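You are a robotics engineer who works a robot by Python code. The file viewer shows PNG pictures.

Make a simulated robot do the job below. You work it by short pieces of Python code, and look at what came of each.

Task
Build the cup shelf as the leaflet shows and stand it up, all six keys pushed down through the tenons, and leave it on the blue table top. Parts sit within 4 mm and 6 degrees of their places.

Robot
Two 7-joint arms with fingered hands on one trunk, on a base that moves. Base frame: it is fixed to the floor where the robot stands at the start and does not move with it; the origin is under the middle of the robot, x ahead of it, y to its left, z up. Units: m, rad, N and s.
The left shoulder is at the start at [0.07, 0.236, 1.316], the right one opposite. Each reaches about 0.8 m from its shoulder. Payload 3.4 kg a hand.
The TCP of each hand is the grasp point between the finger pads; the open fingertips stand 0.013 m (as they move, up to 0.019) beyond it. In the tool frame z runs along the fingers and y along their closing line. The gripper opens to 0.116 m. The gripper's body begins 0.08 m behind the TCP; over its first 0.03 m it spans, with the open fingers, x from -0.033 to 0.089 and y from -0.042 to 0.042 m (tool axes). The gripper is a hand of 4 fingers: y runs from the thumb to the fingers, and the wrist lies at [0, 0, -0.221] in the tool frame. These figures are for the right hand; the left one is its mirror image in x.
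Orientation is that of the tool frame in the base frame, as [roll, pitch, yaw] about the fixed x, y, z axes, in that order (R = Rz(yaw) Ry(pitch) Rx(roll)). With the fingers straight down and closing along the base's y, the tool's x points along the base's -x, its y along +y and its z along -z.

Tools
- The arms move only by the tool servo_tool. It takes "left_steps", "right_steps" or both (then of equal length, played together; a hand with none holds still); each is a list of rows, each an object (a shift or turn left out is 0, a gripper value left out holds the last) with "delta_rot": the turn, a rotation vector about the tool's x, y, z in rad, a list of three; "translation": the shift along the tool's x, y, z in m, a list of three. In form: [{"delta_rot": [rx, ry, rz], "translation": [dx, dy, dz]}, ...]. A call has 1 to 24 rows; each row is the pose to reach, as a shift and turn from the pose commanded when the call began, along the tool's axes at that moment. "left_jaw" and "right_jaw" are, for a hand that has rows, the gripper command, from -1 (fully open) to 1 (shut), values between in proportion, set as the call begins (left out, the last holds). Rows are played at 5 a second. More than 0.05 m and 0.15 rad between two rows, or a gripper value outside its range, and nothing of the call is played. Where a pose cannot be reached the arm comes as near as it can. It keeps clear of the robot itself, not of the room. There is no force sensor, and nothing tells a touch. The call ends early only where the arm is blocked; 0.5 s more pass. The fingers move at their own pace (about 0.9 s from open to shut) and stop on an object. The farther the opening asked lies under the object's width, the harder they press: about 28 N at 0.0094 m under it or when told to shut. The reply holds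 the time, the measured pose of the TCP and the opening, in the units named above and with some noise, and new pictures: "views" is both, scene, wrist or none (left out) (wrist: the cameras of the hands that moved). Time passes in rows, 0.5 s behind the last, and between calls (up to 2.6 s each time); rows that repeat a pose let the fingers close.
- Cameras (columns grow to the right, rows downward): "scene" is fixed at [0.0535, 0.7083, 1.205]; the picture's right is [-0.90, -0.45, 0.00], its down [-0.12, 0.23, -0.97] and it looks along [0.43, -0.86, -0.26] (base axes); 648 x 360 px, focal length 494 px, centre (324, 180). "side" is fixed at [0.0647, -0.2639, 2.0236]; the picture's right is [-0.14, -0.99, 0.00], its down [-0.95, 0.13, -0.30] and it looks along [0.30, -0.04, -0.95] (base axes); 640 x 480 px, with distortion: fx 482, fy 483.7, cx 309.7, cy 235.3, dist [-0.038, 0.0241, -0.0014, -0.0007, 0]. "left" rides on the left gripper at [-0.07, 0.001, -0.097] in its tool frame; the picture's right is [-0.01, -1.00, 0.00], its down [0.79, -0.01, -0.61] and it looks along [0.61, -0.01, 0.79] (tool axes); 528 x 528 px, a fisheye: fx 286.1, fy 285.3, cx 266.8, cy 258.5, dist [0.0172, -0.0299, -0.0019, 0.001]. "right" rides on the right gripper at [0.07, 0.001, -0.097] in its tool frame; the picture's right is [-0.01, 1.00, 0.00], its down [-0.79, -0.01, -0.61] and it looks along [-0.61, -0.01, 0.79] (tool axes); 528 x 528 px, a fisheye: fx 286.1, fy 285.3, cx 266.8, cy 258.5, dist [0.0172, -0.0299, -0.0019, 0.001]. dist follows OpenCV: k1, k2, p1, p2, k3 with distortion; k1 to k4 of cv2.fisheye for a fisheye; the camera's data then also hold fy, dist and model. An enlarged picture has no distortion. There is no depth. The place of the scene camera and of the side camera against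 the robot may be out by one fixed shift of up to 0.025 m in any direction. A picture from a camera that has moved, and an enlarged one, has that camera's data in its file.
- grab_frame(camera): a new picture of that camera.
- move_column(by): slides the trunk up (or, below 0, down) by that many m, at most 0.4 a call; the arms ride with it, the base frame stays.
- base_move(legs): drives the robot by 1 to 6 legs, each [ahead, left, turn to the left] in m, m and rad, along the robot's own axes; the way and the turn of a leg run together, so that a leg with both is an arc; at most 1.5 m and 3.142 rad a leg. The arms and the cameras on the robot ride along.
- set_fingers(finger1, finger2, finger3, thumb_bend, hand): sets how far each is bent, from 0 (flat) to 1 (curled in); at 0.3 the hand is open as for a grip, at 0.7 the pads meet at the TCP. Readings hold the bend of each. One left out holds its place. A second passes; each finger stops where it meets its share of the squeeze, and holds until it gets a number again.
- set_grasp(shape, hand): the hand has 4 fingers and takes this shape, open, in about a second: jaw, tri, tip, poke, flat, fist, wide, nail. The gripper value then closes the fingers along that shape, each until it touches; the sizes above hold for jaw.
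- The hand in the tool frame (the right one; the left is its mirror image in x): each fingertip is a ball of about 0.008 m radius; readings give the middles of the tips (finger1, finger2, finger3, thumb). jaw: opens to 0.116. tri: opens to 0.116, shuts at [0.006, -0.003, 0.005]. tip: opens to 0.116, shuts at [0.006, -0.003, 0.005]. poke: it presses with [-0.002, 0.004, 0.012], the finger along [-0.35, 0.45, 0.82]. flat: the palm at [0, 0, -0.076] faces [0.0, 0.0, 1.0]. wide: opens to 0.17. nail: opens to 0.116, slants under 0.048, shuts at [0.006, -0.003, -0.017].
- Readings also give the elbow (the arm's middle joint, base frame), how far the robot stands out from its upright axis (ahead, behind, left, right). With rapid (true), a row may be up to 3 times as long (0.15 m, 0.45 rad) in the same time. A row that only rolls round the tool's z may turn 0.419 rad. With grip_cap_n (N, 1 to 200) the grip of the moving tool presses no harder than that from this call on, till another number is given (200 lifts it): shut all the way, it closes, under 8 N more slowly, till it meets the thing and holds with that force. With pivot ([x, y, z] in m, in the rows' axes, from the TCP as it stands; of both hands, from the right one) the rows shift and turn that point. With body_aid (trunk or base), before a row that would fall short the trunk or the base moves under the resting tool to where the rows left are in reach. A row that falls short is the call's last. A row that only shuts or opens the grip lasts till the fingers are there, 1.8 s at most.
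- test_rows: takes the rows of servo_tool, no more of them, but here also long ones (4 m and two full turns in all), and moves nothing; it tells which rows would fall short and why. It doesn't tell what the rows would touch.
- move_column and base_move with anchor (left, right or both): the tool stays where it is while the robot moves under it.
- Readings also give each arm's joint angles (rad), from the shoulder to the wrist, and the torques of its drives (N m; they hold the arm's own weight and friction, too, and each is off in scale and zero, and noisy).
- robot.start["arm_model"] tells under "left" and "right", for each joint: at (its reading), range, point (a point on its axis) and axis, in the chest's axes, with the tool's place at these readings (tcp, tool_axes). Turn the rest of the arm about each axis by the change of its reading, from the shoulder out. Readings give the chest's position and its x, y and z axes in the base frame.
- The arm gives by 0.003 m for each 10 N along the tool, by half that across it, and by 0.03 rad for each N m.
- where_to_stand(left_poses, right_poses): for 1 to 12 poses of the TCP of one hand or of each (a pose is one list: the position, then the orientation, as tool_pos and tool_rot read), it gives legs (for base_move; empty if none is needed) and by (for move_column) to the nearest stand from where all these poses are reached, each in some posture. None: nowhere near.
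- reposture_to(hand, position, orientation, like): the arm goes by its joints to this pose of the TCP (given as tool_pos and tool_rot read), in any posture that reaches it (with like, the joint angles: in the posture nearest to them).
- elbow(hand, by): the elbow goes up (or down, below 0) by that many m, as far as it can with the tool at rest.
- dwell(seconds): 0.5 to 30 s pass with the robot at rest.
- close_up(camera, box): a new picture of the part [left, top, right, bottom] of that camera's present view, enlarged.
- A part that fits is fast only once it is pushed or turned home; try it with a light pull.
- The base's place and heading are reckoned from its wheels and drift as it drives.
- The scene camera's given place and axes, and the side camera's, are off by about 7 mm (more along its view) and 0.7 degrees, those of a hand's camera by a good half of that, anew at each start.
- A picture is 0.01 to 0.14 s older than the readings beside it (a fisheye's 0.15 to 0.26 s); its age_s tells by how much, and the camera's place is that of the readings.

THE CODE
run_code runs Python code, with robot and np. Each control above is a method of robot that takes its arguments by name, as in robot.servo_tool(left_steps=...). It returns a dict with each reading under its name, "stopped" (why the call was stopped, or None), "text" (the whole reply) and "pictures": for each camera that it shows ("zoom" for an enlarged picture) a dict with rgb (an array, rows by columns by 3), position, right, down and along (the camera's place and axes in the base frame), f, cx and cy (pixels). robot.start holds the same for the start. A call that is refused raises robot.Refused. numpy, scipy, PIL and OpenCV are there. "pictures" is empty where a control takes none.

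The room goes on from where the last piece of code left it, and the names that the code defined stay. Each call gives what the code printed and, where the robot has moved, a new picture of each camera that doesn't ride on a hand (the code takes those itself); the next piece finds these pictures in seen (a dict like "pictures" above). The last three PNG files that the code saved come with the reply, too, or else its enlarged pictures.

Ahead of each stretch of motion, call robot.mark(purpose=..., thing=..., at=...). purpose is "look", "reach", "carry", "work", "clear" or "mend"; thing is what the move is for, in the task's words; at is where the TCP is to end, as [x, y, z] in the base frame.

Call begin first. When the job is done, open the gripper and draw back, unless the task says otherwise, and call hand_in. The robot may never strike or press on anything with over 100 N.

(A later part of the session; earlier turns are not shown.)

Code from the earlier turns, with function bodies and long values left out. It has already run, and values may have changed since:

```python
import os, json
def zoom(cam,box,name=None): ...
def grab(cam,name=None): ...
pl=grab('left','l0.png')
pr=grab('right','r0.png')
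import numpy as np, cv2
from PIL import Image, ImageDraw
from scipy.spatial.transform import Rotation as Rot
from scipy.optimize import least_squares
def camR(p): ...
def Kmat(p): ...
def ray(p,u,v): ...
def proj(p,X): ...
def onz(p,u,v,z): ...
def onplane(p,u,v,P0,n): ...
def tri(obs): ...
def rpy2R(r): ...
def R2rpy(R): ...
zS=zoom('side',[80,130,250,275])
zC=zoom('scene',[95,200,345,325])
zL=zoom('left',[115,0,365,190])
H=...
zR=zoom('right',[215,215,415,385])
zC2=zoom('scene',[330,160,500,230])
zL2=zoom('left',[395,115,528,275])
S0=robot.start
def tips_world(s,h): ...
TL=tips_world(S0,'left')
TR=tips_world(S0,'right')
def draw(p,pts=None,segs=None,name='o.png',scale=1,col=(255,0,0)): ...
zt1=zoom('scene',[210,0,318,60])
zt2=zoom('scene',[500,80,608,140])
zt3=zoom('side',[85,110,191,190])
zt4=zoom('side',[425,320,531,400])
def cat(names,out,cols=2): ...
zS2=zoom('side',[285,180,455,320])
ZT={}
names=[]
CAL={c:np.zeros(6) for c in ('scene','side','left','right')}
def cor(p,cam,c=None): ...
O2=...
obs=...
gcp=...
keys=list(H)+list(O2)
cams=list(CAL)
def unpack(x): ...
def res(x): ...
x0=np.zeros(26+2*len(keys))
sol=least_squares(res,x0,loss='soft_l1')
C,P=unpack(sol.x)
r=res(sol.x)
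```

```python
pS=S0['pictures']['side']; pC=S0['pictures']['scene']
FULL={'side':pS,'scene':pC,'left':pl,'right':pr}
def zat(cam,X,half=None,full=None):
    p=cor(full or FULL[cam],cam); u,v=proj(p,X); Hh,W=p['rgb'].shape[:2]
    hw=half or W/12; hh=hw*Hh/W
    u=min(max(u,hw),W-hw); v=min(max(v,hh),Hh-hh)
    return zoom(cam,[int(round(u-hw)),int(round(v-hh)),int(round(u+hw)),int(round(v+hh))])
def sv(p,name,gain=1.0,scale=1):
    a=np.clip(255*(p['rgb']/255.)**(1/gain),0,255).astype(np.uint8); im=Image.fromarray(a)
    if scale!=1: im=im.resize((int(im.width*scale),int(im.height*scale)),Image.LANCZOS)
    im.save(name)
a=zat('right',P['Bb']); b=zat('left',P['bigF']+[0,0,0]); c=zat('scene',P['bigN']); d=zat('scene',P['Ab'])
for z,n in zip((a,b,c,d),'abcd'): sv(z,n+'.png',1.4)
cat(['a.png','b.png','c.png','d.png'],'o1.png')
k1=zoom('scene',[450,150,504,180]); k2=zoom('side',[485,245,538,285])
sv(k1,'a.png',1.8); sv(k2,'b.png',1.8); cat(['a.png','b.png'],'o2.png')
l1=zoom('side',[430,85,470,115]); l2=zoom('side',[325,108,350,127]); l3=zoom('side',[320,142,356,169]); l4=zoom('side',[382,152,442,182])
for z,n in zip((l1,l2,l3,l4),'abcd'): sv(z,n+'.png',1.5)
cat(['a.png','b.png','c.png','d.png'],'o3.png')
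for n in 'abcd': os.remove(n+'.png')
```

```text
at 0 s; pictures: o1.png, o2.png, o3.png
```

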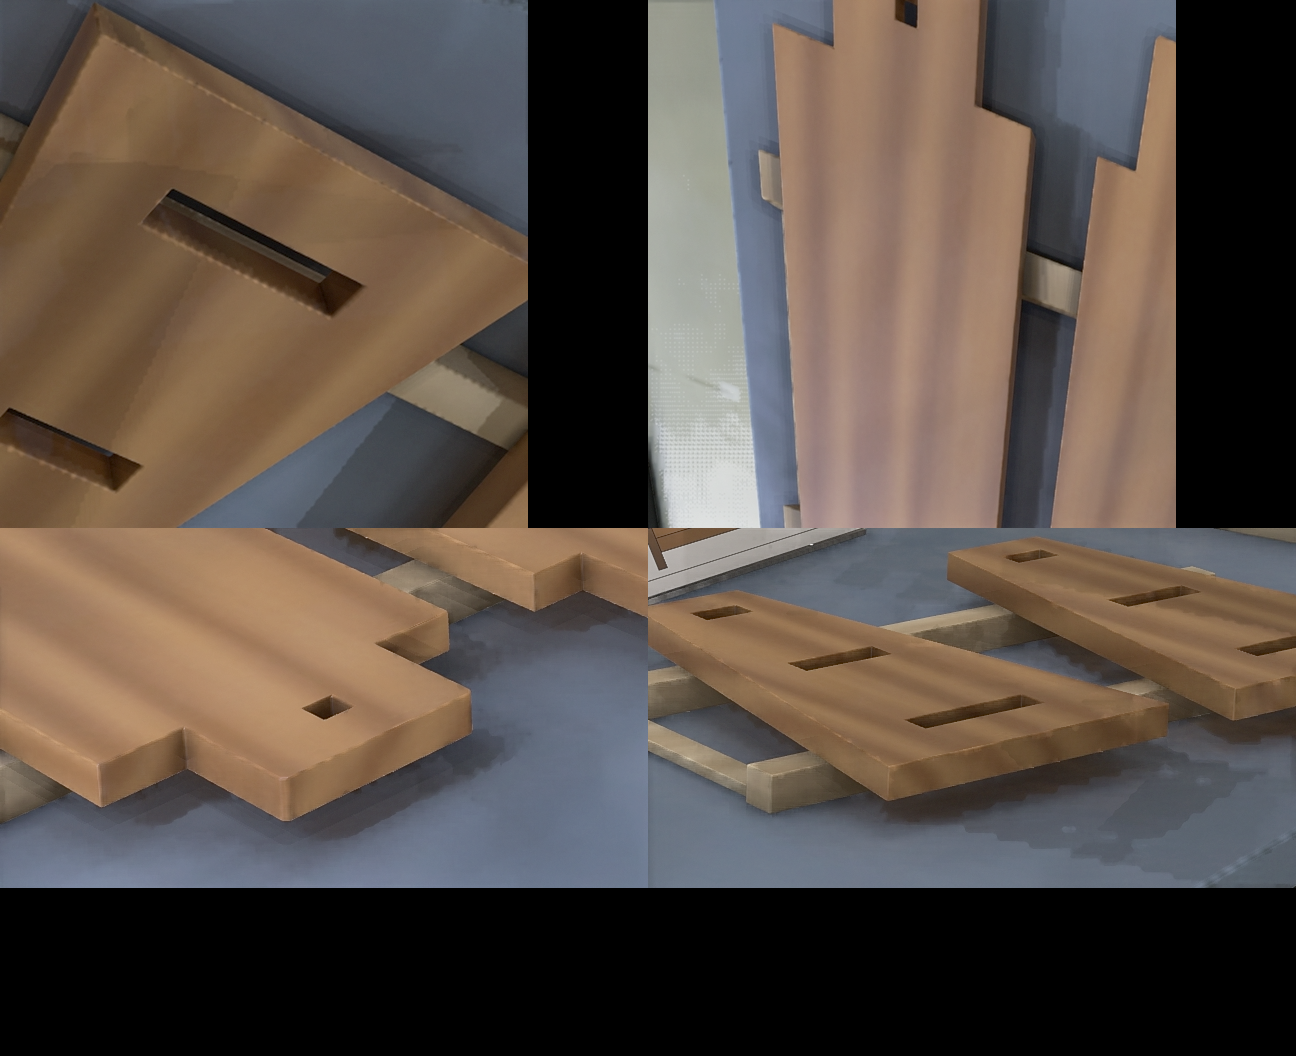

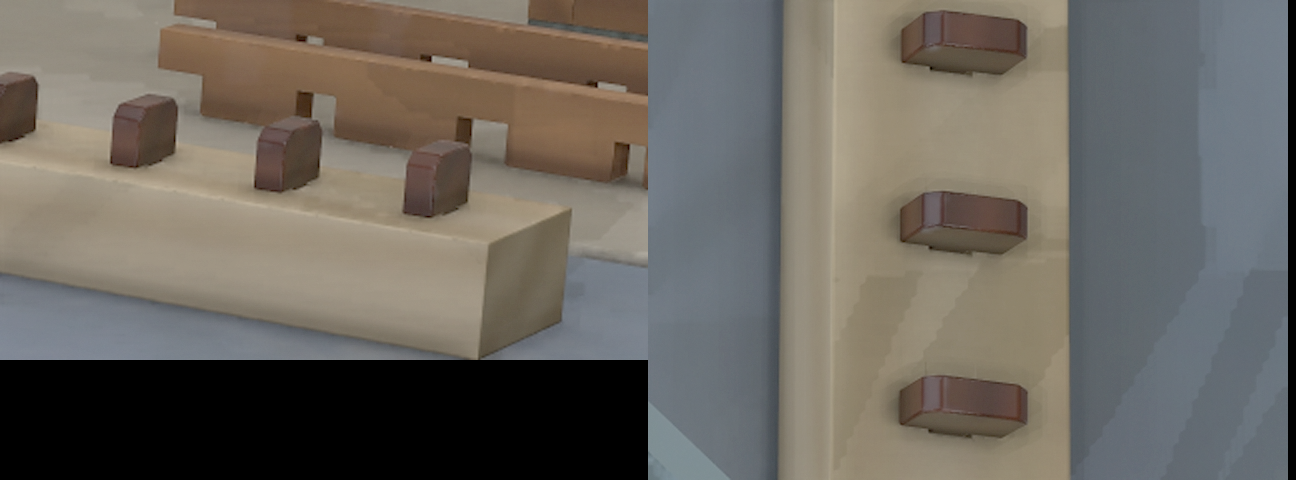

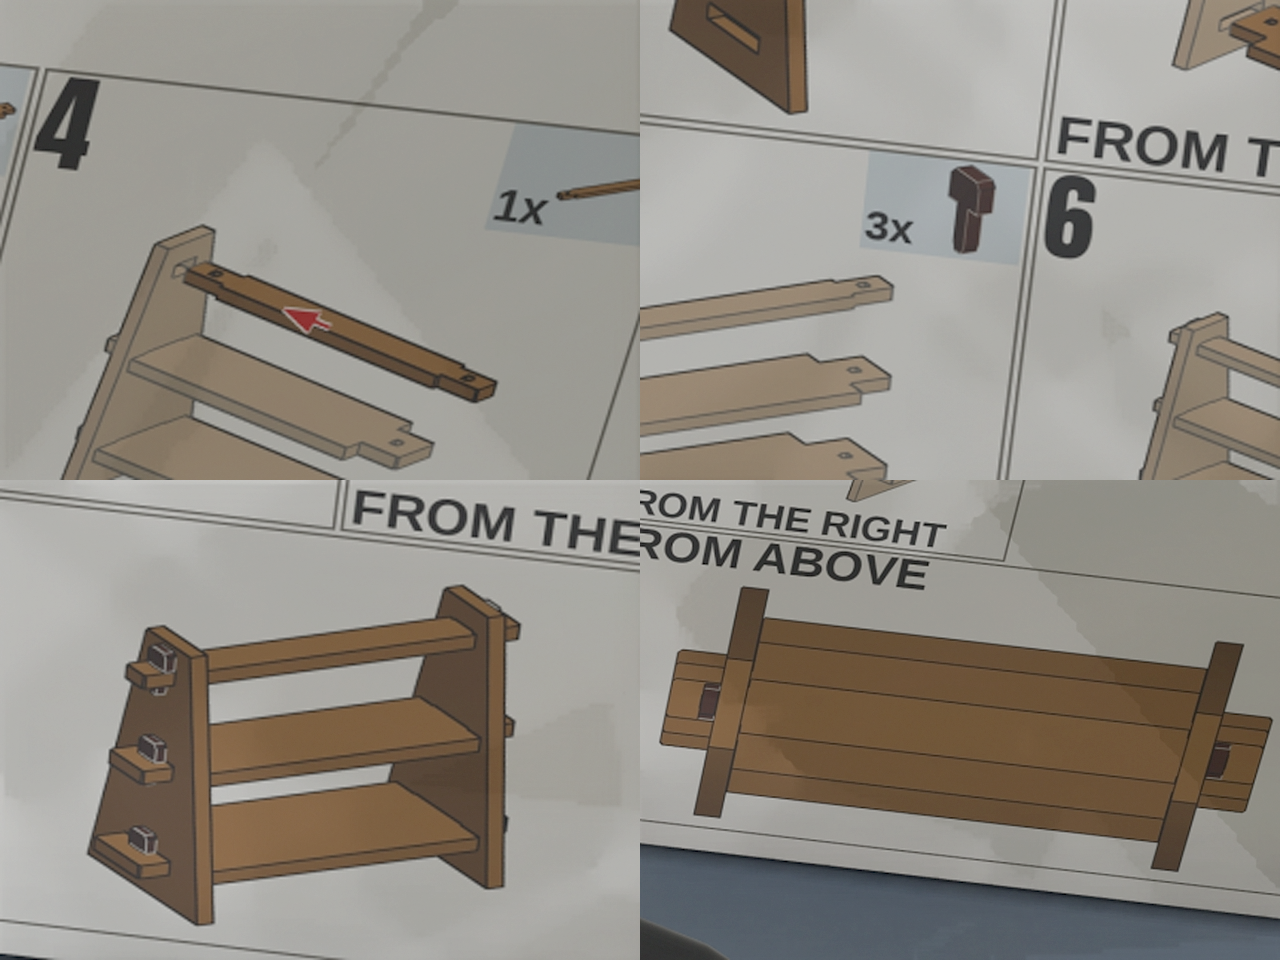

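```python
src2=r'''
from scipy.ndimage import map_coordinates, gaussian_filter
from matplotlib.path import Path as _P
'''
try:
    import matplotlib; print('mpl ok')
except Exception as e: print(e)
src2=r'''
from scipy.ndimage import map_coordinates, gaussian_filter
def inpoly(poly,q):
    x,y=q[:,0],q[:,1]; ins=np.zeros(len(q),bool); n=len(poly)
    for i in range(n):
        x1,y1=poly[i]; x2,y2=poly[(i+1)%n]
        if y1==y2: continue
        ins^=((y1>y)!=(y2>y))&(x<(x2-x1)*(y-y1)/(y2-y1)+x1)
    return ins
def rect(cx,cy,a,b): return np.array([[cx-a/2,cy-b/2],[cx+a/2,cy-b/2],[cx+a/2,cy+b/2],[cx-a/2,cy+b/2]])
class Prism:
    # polygons in local xy, thickness T along local z, centred
    def __init__(s,polys,T,R,t,fit=True): s.polys=polys; s.T=T; s.R=np.asarray(R); s.t=np.asarray(t); s.fit=fit
    def edges(s):
        E=[]
        for P in s.polys:
            n=len(P); Q=np.roll(P,-1,0)
            for z in (s.T/2,-s.T/2):
                E.append(np.stack([np.c_[P,np.full(n,z)],np.c_[Q,np.full(n,z)]],1))
            E.append(np.stack([np.c_[P,np.full(n,s.T/2)],np.c_[P,np.full(n,-s.T/2)]],1))
        return np.concatenate(E)@s.R.T+s.t
    def blocks(s,C,X,eps=0.0008):
        c=(C-s.t)@s.R; x=(X-s.t)@s.R; d=x-c; L=np.linalg.norm(d,axis=1); tm=1-eps/L
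        hit=np.zeros(len(X),bool)
        for z in (s.T/2,-s.T/2):
            t=(z-c[2])/np.where(abs(d[:,2])<1e-12,1e-12,d[:,2]); q=c[:2]+t[:,None]*d[:,:2]
            ins=inpoly(s.polys[0],q)
            for h in s.polys[1:]: ins&=~inpoly(h,q)
            hit|=ins&(t>0)&(t<tm)
        for P in s.polys:
            for a,b in zip(P,np.roll(P,-1,0)):
                e=b-a; den=d[:,0]*e[1]-d[:,1]*e[0]; den=np.where(abs(den)<1e-14,1e-14,den); w=a-c[:2]
                t=(w[0]*e[1]-w[1]*e[0])/den; u=(w[0]*d[:,1]-w[1]*d[:,0])/den
                hit|=(t>0)&(t<tm)&(u>=0)&(u<=1)&(abs(c[2]+t*d[:,2])<s.T/2)
        return hit
def shelf_polys(Ls,Lt,W,Wt,hx,ha,hb):
    a=Ls/2;b=Lt/2;w=W/2;t=Wt/2
    o=np.array([[-b,-t],[-a,-t],[-a,-w],[a,-w],[a,-t],[b,-t],[b,t],[a,t],[a,w],[-a,w],[-a,t],[-b,t]])
    return [o,rect(-hx,0,ha,hb),rect(hx,0,ha,hb)]
def side_polys(Hh,Wb,Wt,hs,ws,st):   # local x = height from the foot, y = width
    return [np.array([[0,-Wb/2],[Hh,-Wt/2],[Hh,Wt/2],[0,Wb/2]])]+[rect(h,0,st,w) for h,w in zip(hs,ws)]
def Rz(a): return Rot.from_euler('z',a).as_matrix()
def Ry(a): return Rot.from_euler('y',a).as_matrix()
def Rx(a): return Rot.from_euler('x',a).as_matrix()
def rv(v): return Rot.from_rotvec(v).as_matrix()
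def alledges(parts): return np.concatenate([q.edges() for q in parts if q.fit])
def samples(p,parts,step=6,caps=None,margin=4):
    E=alledges(parts); Hh,W=p['rgb'].shape[:2]; C=np.asarray(p['position']); al=np.asarray(p['along'])
    idx=[];fr=[]
    for i,(a,b) in enumerate(E):
        if min((a-C)@al,(b-C)@al)<0.01:
            if max((a-C)@al,(b-C)@al)<0.01: continue
            n=150
        else:
            L=np.linalg.norm(proj(p,a)-proj(p,b)); n=int(min(L/step,250))
            if n<2: continue
        f=(np.arange(n)+0.5)/n
        if n>=4: f=f[1:-1] if n>6 else f
        idx+=[i]*len(f); fr+=list(f)
    idx=np.array(idx,int); fr=np.array(fr)
    if len(idx)==0: return idx,fr
    X=E[idx,0]+fr[:,None]*(E[idx,1]-E[idx,0]); uv=proj(p,X)
    ok=((X-C)@al>0.01)&(uv[:,0]>margin)&(uv[:,0]<W-1-margin)&(uv[:,1]>margin)&(uv[:,1]<Hh-1-margin)
    idx,fr,X=idx[ok],fr[ok],X[ok]; ok=np.ones(len(X),bool)
    for q in parts: ok&=~q.blocks(C,X)
    for (a,b,r) in (caps or []):
        for s in np.linspace(0,1,max(2,int(np.linalg.norm(b-a)/r*2))):
            c=a+s*(b-a); d=X-C; L=np.linalg.norm(d,axis=1); d=d/L[:,None]; t=np.clip(d@(c-C),0,L)
            ok&=np.linalg.norm(C+t[:,None]*d-c,axis=1)>r
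    return idx[ok],fr[ok]
def prep(p):
    if '_g' not in p:
        a=np.log(p['rgb'].astype(float)+12); p['_g']=[gaussian_filter(a[...,k],0.9) for k in range(3)]
    return p['_g']
def match(p0,p,parts,rad,step=6,caps=None,thr=0.012,wood=True):
    idx,fr=samples(p,parts,step,caps)
    if len(idx)==0: return None
    E=alledges(parts); D=E[idx,1]-E[idx,0]; X=E[idx,0]+fr[:,None]*D
    uv=proj(p,X); t=proj(p,X+D/np.linalg.norm(D,axis=1)[:,None]*2e-4)-uv; t/=np.linalg.norm(t,axis=1)[:,None]+1e-12
    n=np.c_[-t[:,1],t[:,0]]; s=np.arange(-rad-1,rad+1.01,0.5); G=prep(p0); g2=0; prof=[]
    for k in range(3):
        v=0
        for o in (-2,0,2):
            q=uv[:,None,:]+s[None,:,None]*n[:,None,:]+o*t[:,None,:]
            v=v+map_coordinates(G[k],[q[...,1],q[...,0]],order=1,mode='nearest')/3
        prof.append(v); g2=g2+(v[:,2:]-v[:,:-2])**2
    g=np.sqrt(g2/3); s=s[1:-1]; w=g*np.exp(-0.5*(s/(rad*0.9))**2)
    j=np.clip(np.argmax(w,1),1,len(s)-2); ii=np.arange(len(j))
    for _ in range(3):
        j=np.clip(j+(g[ii,j+1]>g[ii,j]).astype(int)-(g[ii,j-1]>g[ii,j]).astype(int),1,len(s)-2)
    a,b,c=g[ii,j-1],g[ii,j],g[ii,j+1]; ok=(b>=a)&(b>=c)&(b>thr)
    off=s[j]+0.5*np.clip(0.5*(a-c)/np.minimum(a-2*b+c,-1e-9),-1,1)
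    if wood:   # one side of the edge must be wood-coloured (red over blue)
        rb=prof[0]-prof[2]; m=rb.shape[1]
        ok&=np.maximum(rb[ii,np.clip(j+1-6,0,m-1)],rb[ii,np.clip(j+1+6,0,m-1)])>0.15
    return dict(idx=idx[ok],fr=fr[ok],uv=(uv+off[:,None]*n)[ok],n=n[ok],w=np.clip(b[ok]/0.05,0.3,1))
def efit(x0,scale,build,views,rads=(10,6,4,3),prior=None,step=6,verbose=True,fs=0.7):
    # build(x,k)->(parts,corrected picture,caps) for view k
    x=np.array(x0,float); scale=np.asarray(scale,float)
    for rad in rads:
        M=[]
        for k,p0 in enumerate(views):
            parts,p,caps=build(x,k); M.append(match(p0,p,parts,rad,step,caps))
        def res(y):
            xx=x+y*scale; r=[]
            for k,m in enumerate(M):
                if m is None or len(m['idx'])==0: continue
                parts,p,_=build(xx,k); E=alledges(parts); i=m['idx']; X=E[i,0]+m['fr'][:,None]*(E[i,1]-E[i,0])
                r.append(((proj(p,X)-m['uv'])*m['n']).sum(1)*m['w'])
            if prior is not None: r.append(np.atleast_1d(prior(xx)))
            return np.concatenate(r)
        npri=0 if prior is None else len(np.atleast_1d(prior(x)))
        f=max(fs,rad/5)
        def loss(z):
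            rho=np.array([np.log1p(z),1/(1+z),-1/(1+z)**2])
            if npri: rho[0,-npri:]=z[-npri:]; rho[1,-npri:]=1; rho[2,-npri:]=0
            rho[2]=0
            return rho
        sol=least_squares(res,np.zeros(len(x)),loss=loss,f_scale=f,max_nfev=12,diff_step=None)
        x=x+sol.x*scale; r=sol.fun[:len(sol.fun)-npri]
    try: sd=np.sqrt(np.diag(np.linalg.inv(sol.jac.T@sol.jac)))*scale
    except Exception: sd=scale*np.nan
    if verbose: print('n',len(r),'median |r| px',round(float(np.median(abs(r))),2),'inl',round(float(np.mean(abs(r)<1.5)),2))
    return x,sd
def overlay(p,parts,name,caps=None,gain=1.3,scale=1,step=5):
    a=np.clip(255*(p['rgb']/255.)**(1/gain),0,255).astype(np.uint8); im=Image.fromarray(a)
    if scale!=1: im=im.resize((int(im.width*scale),int(im.height*scale)),Image.LANCZOS)
    d=ImageDraw.Draw(im); idx,fr=samples(p,parts,step/scale,caps)
    if len(idx):
        E=alledges(parts); uv=(proj(p,E[idx,0]+fr[:,None]*(E[idx,1]-E[idx,0]))+0.5)*scale-0.5
        for u,v in uv: d.point((round(u),round(v)),fill=(0,255,0))
    if name: im.save(name)
    return im
def tile(ims,out,cols=2):
    w=max(i.width for i in ims); h=max(i.height for i in ims); rows=(len(ims)+cols-1)//cols; o=Image.new('RGB',(w*min(cols,len(ims)),h*rows))
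    for k,i in enumerate(ims): o.paste(i,((k%cols)*w,(k//cols)*h))
    o.save(out)
'''
open('fit.py','w').write(src2); exec(src2)
V=[('side',zS),('scene',zC),('left',zL),('side',zS2),('scene',zC2),('left',zL2),('right',zR)]
for X in (P['bigN'],P['bigF'],P['midN'],P['smN'],P['smF']):
    V.append(('scene',zat('scene',X)))
for X in ((P['bigN']+P['midN'])/2,(P['midN']+P['smN'])/2,(P['midF']+P['smF'])/2,P['Bb']): V.append(('side',zat('side',X)))
for X in (P['Ab'],P['At'],P['Bb']): V.append(('scene',zat('scene',X)))
for X in (P['Bb'],P['Bt']): V.append(('right',zat('right',X)))
for X in (P['bigN'],P['midN'],P['smF'],P['At']): V.append(('left',zat('left',X)))
names=['Ls','Lt','hx','ha','hb','T','W1','W2','W3','t1','t2','t3','z1','H','Wb','Wt','h1','h2','h3','w1','w2','w3','st','Ts']
d0=[0.225,0.315,0.134,0.009,0.009,0.012,0.11,0.08,0.034,0.06,0.045,0.024,0.8217,0.231,0.142,0.055,0.037,0.12,0.202,0.062,0.046,0.026,0.014,0.014]
def pose2(a,b): c=(P[a]+P[b])/2; d=P[a]-P[b]; return [c[0],c[1],np.arctan2(d[1],d[0])]
def spose(s):
    c=(P[s+'wl']+P[s+'wr'])/2; d=P[s+'t']-P[s+'b']; return [c[0],c[1],np.arctan2(d[1],d[0])]
x0=np.r_[d0,pose2('bigF','bigN'),pose2('midF','midN'),pose2('smF','smN'),spose('A'),spose('B'),np.concatenate([CAL[c] for c in cams])]
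def parts0(x):
    D=dict(zip(names,x[:24])); ps=x[24:39].reshape(5,3); out=[]
    for i in range(3):
        out.append(Prism(shelf_polys(D['Ls'],D['Lt'],D['W%d'%(i+1)],D['t%d'%(i+1)],D['hx'],D['ha'],D['hb']),D['T'],Rz(ps[i,2]),[ps[i,0],ps[i,1],D['z1']]))
    for i in (3,4):
        out.append(Prism(side_polys(D['H'],D['Wb'],D['Wt'],[D['h1'],D['h2'],D['h3']],[D['w1'],D['w2'],D['w3']],D['st']),D['Ts'],Rz(ps[i,2]),[ps[i,0],ps[i,1],D['z1']-D['T']/2+D['Ts']/2]))
    return out
tile([overlay(cor(V[k][1],V[k][0]),parts0(x0),None) for k in (0,2,6,4)],'o.png')
```

```text
No module named 'matplotlib'
at 0 s; pictures: o.png
```

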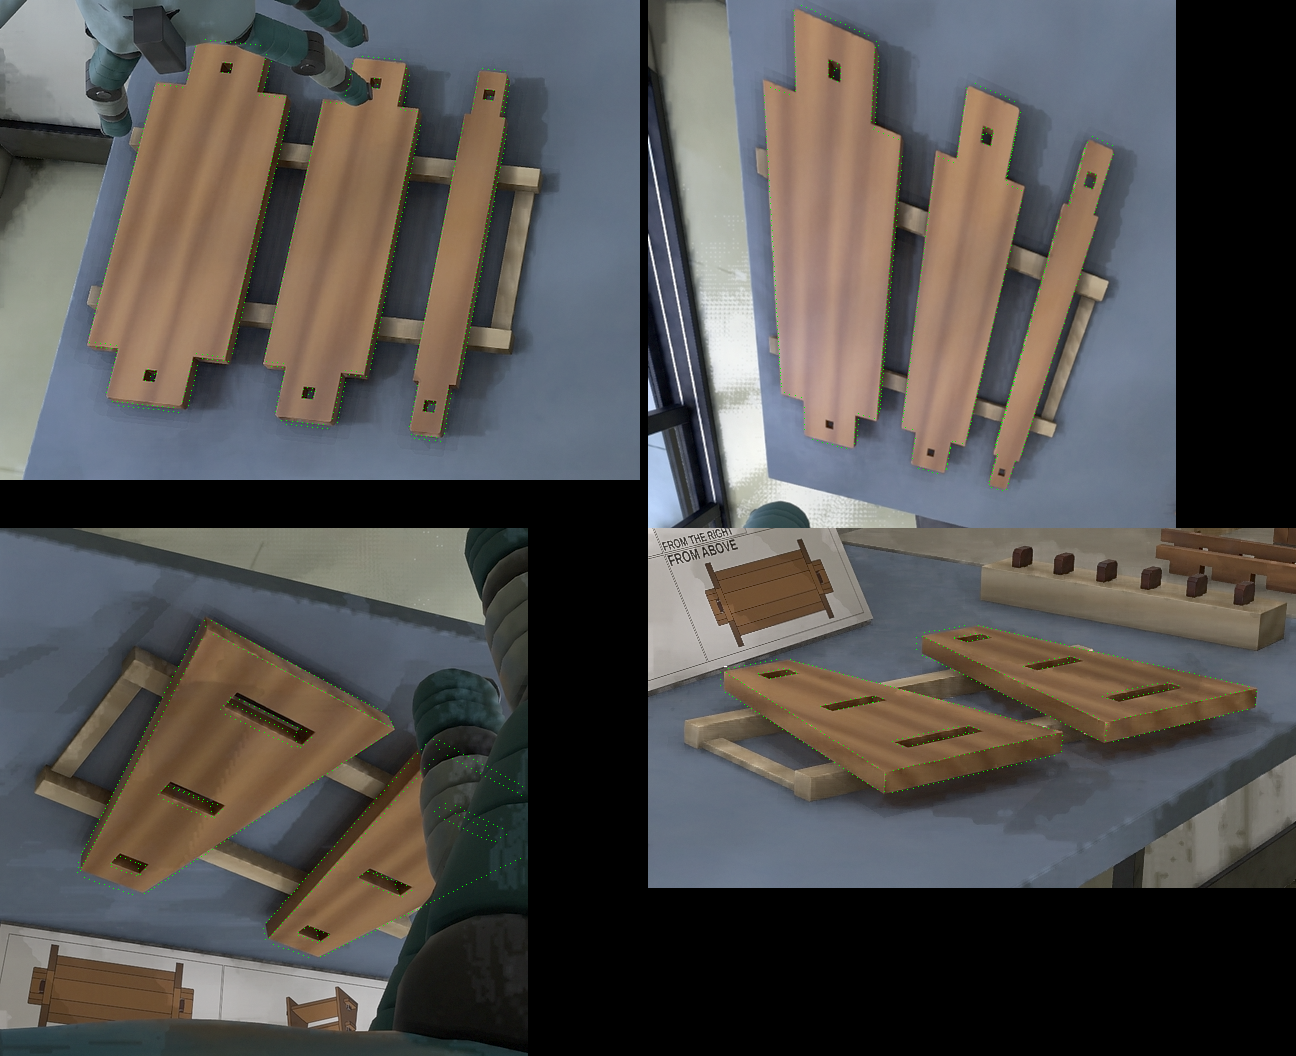

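```python
import time
def build0(x,k):
    c,p=V[k]; i=cams.index(c); return parts0(x),cor(p,c,x[39+6*i:45+6*i]),None
def prior0(x):
    r=[]; C={c:x[39+6*i:45+6*i] for i,c in enumerate(cams)}
    for X,c,p,uv in gcp: r+=list((proj(cor(p,c,C[c]),X)-uv)/3*2)
    for c in cams:
        s=(0.012,0.02) if c in('scene','side') else (0.007,0.004)
        r+=list(2*C[c][:3]/s[0])+list(2*C[c][3:]/s[1])
    return np.array(r)
t=time.time()
x1,sd=efit(x0,np.full(len(x0),1e-3),build0,[v[1] for v in V],rads=(9,5,3),prior=prior0,step=10)
print(time.time()-t)
for n,a,b in zip(names,x1,sd): print(n,round(a*1000,2),round(b*1000,2),end=' | ')
print(x1[24:39].reshape(5,3)); print(x1[39:].reshape(4,6))
tile([overlay(build0(x1,k)[1],parts0(x1),None) for k in (7,10,13,19,16,20)],'o.png',3)
```

```text
n 5578 median |r| px 0.2 inl 0.96
315.1612424850464
Ls 229.84 0.16 | Lt 309.73 0.2 | hx 133.84 0.1 | ha 9.01 0.1 | hb 8.94 0.11 | T 11.45 0.03 | W1 109.72 0.08 | W2 79.83 0.07 | W3 33.86 0.06 | t1 59.73 0.09 | t2 43.82 0.08 | t3 23.91 0.09 | z1 821.69 0.3 | H 225.91 0.2 | Wb 143.79 0.12 | Wt 55.88 0.12 | h1 33.96 0.05 | h2 117.95 0.11 | h3 200.01 0.18 | w1 60.95 0.19 | w2 44.82 0.19 | w3 24.77 0.27 | st 12.76 0.06 | Ts 13.44 0.04 | [[ 0.62    0.1554 -0.2563]
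 [ 0.5883  0.0344 -0.2564]
 [ 0.5643 -0.0574 -0.2562]
 [ 0.3377 -0.3365 -0.5513]
 [ 0.2433 -0.4898 -0.5521]]
[[-0.0064  0.0051  0.0013 -0.0069  0.02   -0.0149]
 [ 0.0081  0.0015  0.0045 -0.0055  0.006   0.0141]
 [ 0.0031  0.0012 -0.0029 -0.0044 -0.001  -0.0002]
 [ 0.0051  0.0045 -0.002  -0.0042  0.0026 -0.0039]]
at 0 s; pictures: o.png
```

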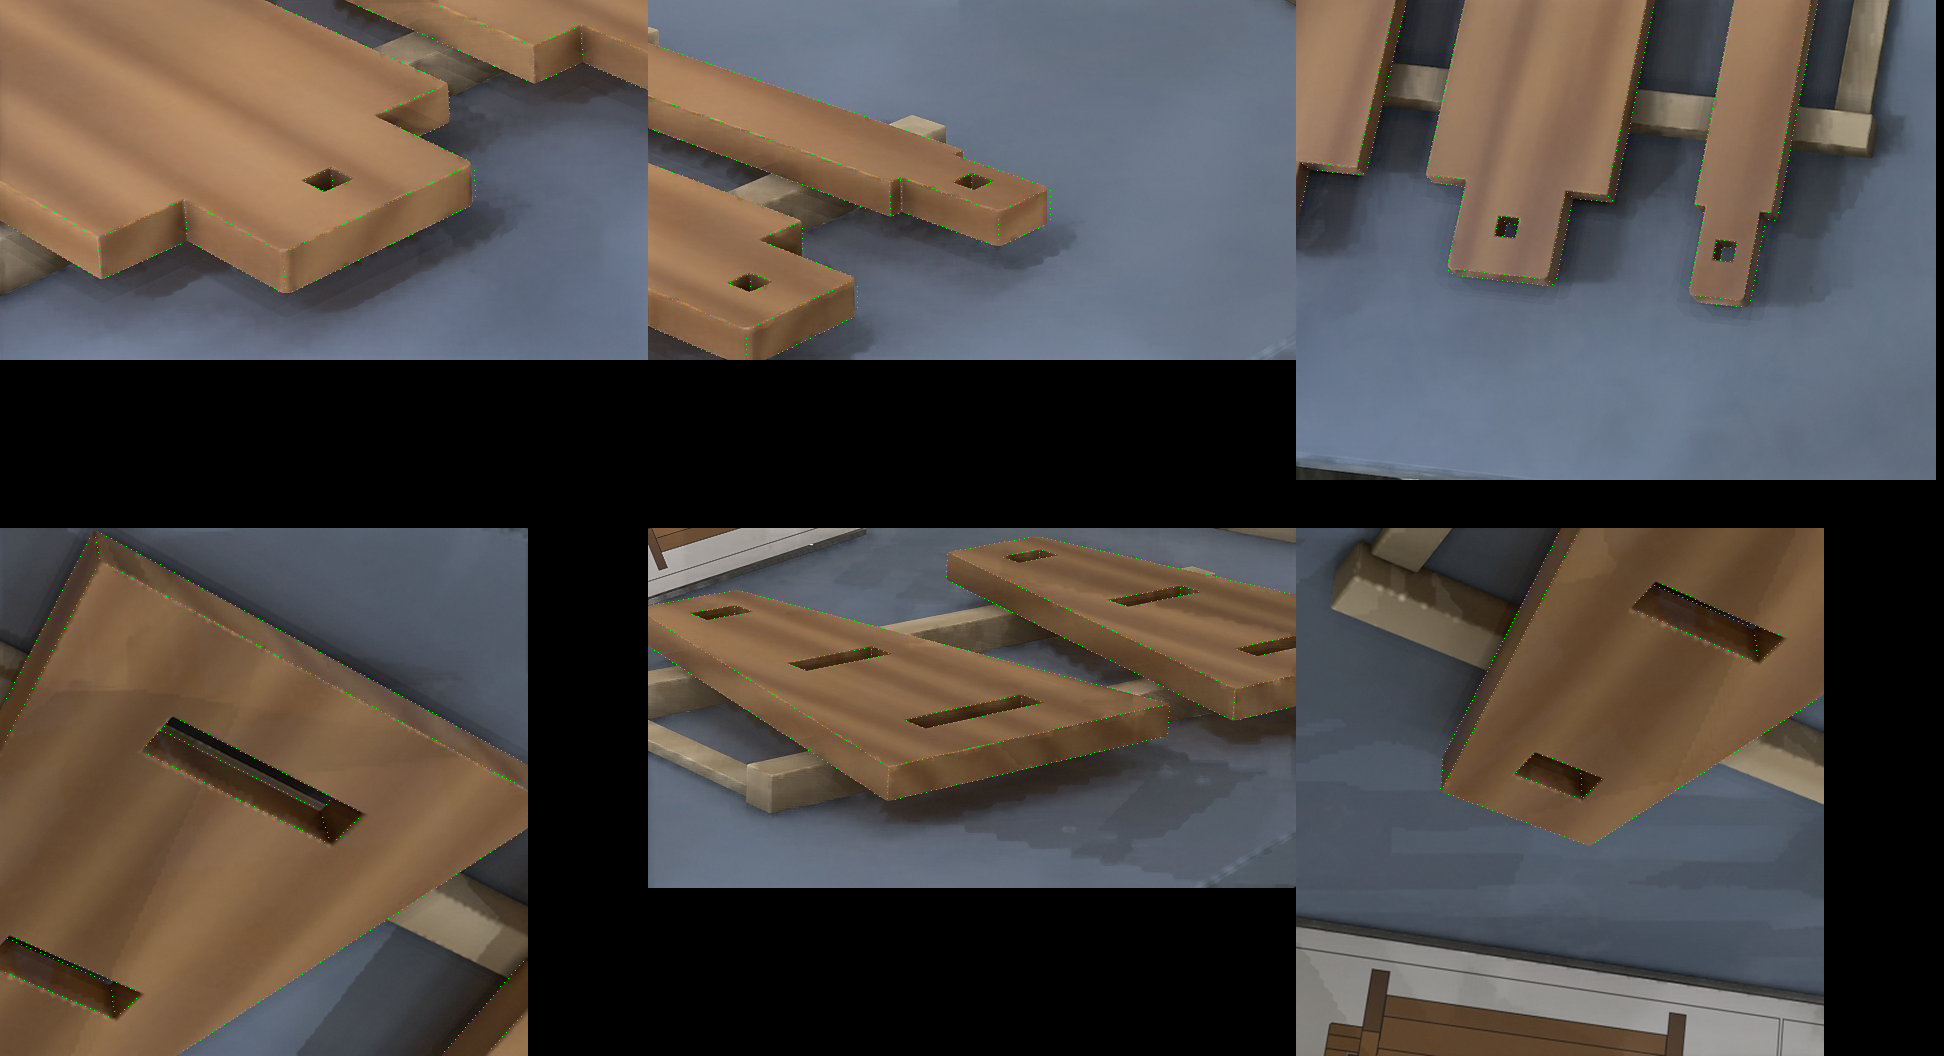

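```python
print(os.cpu_count())
for i,c in enumerate(cams): CAL[c]=x1[39+6*i:45+6*i].copy()
POSE0=x1[24:39].reshape(5,3).copy()
cS,cC,cL,cR=cor(pS,'side'),cor(pC,'scene'),cor(pl,'left'),cor(pr,'right')
T_=lambda *o: tri([(cor(p,c),*uv) for c,p,uv in o])
print('rack corner bottom',T_(('scene',zC,(168,312)),('side',zS,(87,308))))
print('table FL',T_(('side',pS,(75,281)),('left',pl,(118,178))))
print('table BL',T_(('side',pS,(127,83)),('scene',pC,(32,243))))
print('table FR',T_(('side',pS,(548,332)),('scene',pC,(536,178)),('right',pr,(83,168))))
print('leaf BL',T_(('side',pS,(296,168)),('scene',pC,(294,203))))
print('leaf BR',T_(('side',pS,(449,186)),('scene',pC,(389,172))))
print('leaf TL',T_(('side',pS,(302,61)),('scene',pC,(249,94))))
print('leaf TR',T_(('side',pS,(482,81)),('scene',pC,(355,85))))
# orthographic map of the table plane from the side camera
def ortho(p,z,xr=(0.0,1.05),yr=(0.45,-1.0),res=0.001):
    xs=np.arange(xr[1],xr[0],-res); ys=np.arange(yr[0],yr[1],-res)
    X,Y=np.meshgrid(xs,ys,indexing='ij'); uv=proj(p,np.c_[X.ravel(),Y.ravel(),np.full(X.size,z)]).astype(np.float32)
    im=Image.fromarray(cv2.remap(p['rgb'],uv[:,0].reshape(X.shape),uv[:,1].reshape(X.shape),cv2.INTER_CUBIC)); d=ImageDraw.Draw(im)
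    for x in np.arange(0,1.05,0.1): d.line([0,(xr[1]-x)/res,len(ys),(xr[1]-x)/res],fill=(255,255,0)); d.text((2,(xr[1]-x)/res),'%.1f'%x)
    for y in np.arange(-1,0.5,0.1): d.line([(yr[0]-y)/res,0,(yr[0]-y)/res,len(xs)],fill=(255,255,0)); d.text(((yr[0]-y)/res+2,2),'%.1f'%y)
    return im
ortho(cS,0.80).save('map.png')
zK1=zoom('scene',[405,140,515,190]); zK2=zoom('side',[460,185,560,300])
print('key far top',T_(('scene',zK1,(138,108)),('side',zK2,(328,78))))
print('key near top',T_(('scene',zK1,(480,162)),('side',zK2,(328,388))))
print('block near left top',T_(('scene',zK1,(503,210)),('side',zK2,(278,431))))
print('block near right top',T_(('scene',zK1,(545,195)),('side',zK2,(361,440))))
print('block far left top',T_(('scene',zK1,(74,138)),('side',zK2,(280,46))))
print('block near left bottom',T_(('scene',zK1,(500,268)),('side',zK2,(261,440))))
```

```text
2
rack corner bottom (array([0.5622, 0.2464, 0.8031]), array([0.0015, 0.0015]))
table FL (array([0.4124, 0.2992, 0.8033]), array([0.0004, 0.0004]))
table BL (array([0.9925, 0.1522, 0.8003]), array([0.0012, 0.0012]))
table FR (array([ 0.1105, -0.8636,  0.7927]), array([0.007 , 0.0038, 0.01  ]))
leaf BL (array([ 0.6442, -0.3051,  0.803 ]), array([0.0009, 0.0009]))
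leaf BR (array([ 0.5316, -0.7105,  0.8029]), array([0.0008, 0.0008]))
leaf TL (array([ 0.7918, -0.3447,  1.0643]), array([0.0024, 0.0024]))
leaf TR (array([ 0.6713, -0.7498,  1.0657]), array([0.0039, 0.0039]))
key far top (array([ 0.4434, -0.8467,  0.8463]), array([0.0001, 0.0001]))
key near top (array([ 0.2516, -0.7927,  0.8468]), array([0.0002, 0.0002]))
block near left top (array([ 0.2339, -0.7637,  0.8298]), array([0.001, 0.001]))
block near right top (array([ 0.2208, -0.812 ,  0.8284]), array([0.0001, 0.0001]))
block far left top (array([ 0.4745, -0.831 ,  0.8293]), array([0., 0.]))
block near left bottom (array([ 0.2337, -0.765 ,  0.7994]), array([0.0003, 0.0003]))
at 0 s; pictures: map.png
```

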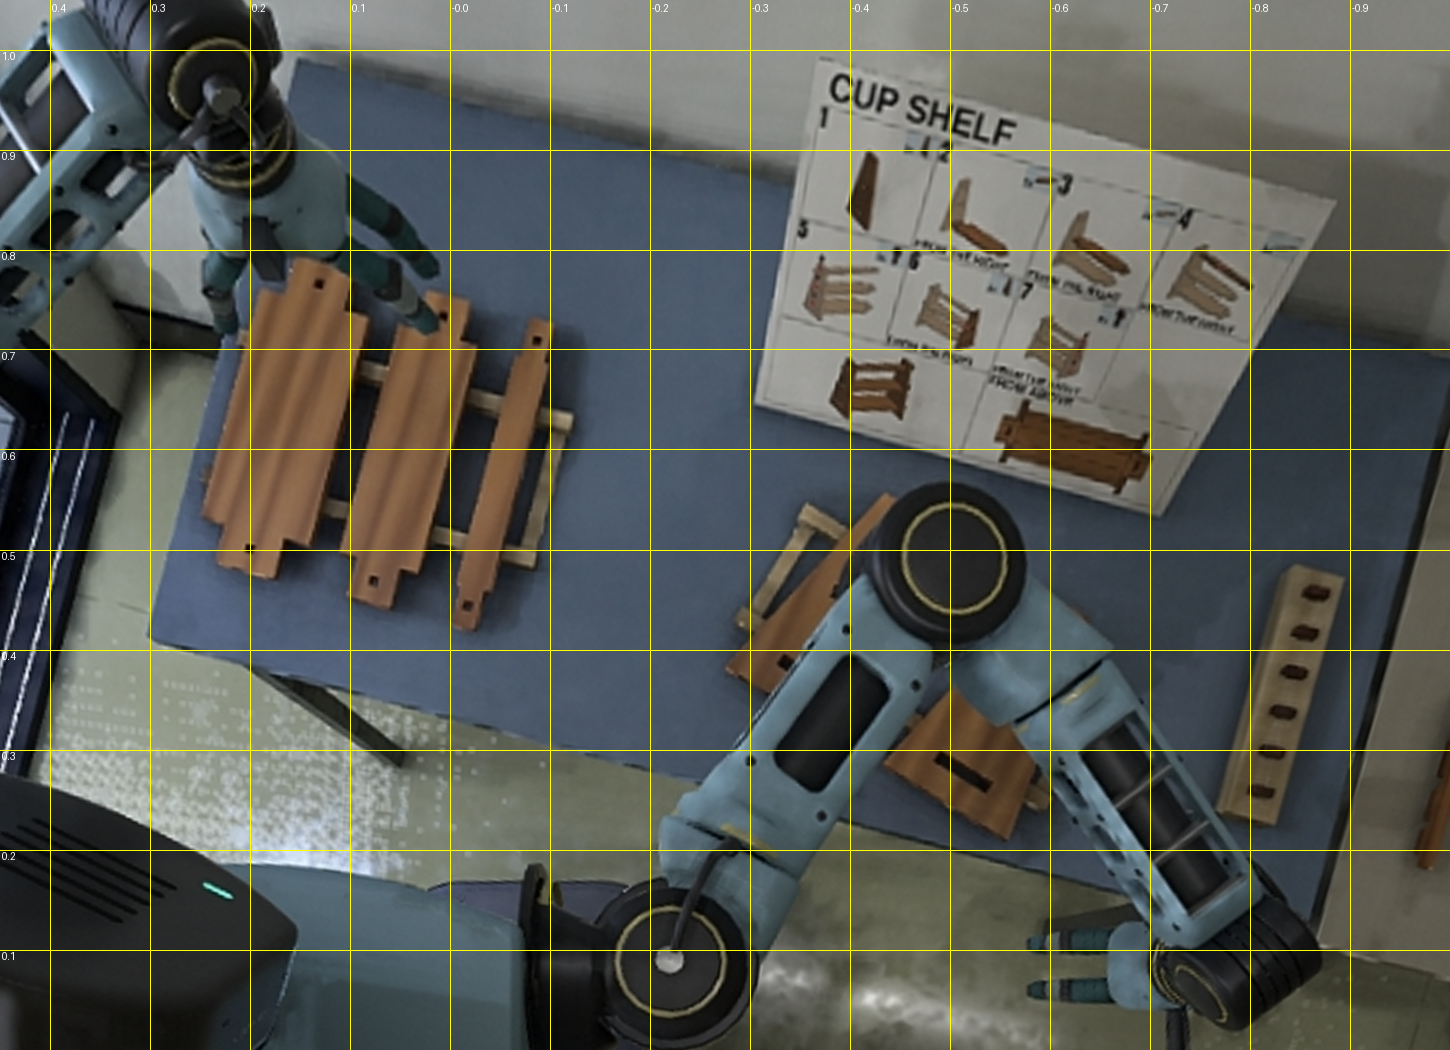

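```python
kA=zoom('scene',[455,150,505,180]); kB=zoom('scene',[412,143,462,173]); kC=zoom('side',[485,250,538,290]); kD=zoom('side',[485,195,538,235])
VK=[('scene',kA),('scene',kB),('side',kC),('side',kD)]
def key_polys(w,h,c,sw=0.008,sl=0.022,tc=0.0015):  # local x across the head, y up, origin under the head
    return [np.array([[-w/2,0],[-sw/2,0],[-sw/2,-sl+tc],[-sw/2+tc,-sl],[sw/2-tc,-sl],[sw/2,-sl+tc],[sw/2,0],[w/2,0],[w/2,h-c],[w/2-c,h],[-w/2+c,h],[-w/2,h-c]])]
def keyR(yaw): # thickness along the heading yaw
    z=np.array([np.cos(yaw),np.sin(yaw),0]); y=np.array([0,0,1.]); return np.c_[np.cross(y,z),y,z]
def partsK(x):
    w,h,c,th,zt,cx,cy,yaw,sp,bl,bw,zb=x[:12]; d=np.array([np.cos(yaw),np.sin(yaw),0]); c0=np.array([cx,cy,zt])
    hp=[np.array([[-w/2,0],[w/2,0],[w/2,h-c],[w/2-c,h],[-w/2+c,h],[-w/2,h-c]])]
    out=[Prism(hp,th,keyR(yaw),c0+d*sp*(i-2.5)) for i in range(6)]
    out.append(Prism([rect(0,0,bl,bw)],zt-zb,Rz(yaw),[cx,cy,(zt+zb)/2]))
    return out
xk=np.array([0.022,0.016,0.003,0.008,0.83,0.3475,-0.8197,np.arctan2(-0.054,0.1918),0.04,0.25,0.05,0.80,0,0,0])
def buildK(x,k):
    c,p=VK[k]; q=cor(p,c)
    if c=='side': q['position']=q['position']+np.array([x[12],x[13],0])
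    return partsK(x),q,None
t=time.time()
xk1,sd=efit(xk,np.full(15,1e-3),buildK,[v[1] for v in VK],rads=(12,8,5,3),prior=lambda x:x[12:]/0.0003,step=5)
print(time.time()-t,xk1,sd)
tile([overlay(buildK(xk1,k)[1],partsK(xk1),None,gain=1.8) for k in range(4)],'o.png',2)
```

```text
n 2079 median |r| px 0.31 inl 0.92
12.348679304122925 [ 0.0214  0.0159  0.0024  0.0075  0.8293  0.3478 -0.8217 -0.274   0.04    0.2502  0.0502  0.7998  0.0001 -0.0002  0.    ] [0.     0.     0.     0.     0.0001 0.0001 0.0003 0.0001 0.     0.0001 0.     0.0001 0.     0.0003 0.0003]
at 0 s; pictures: o.png
```

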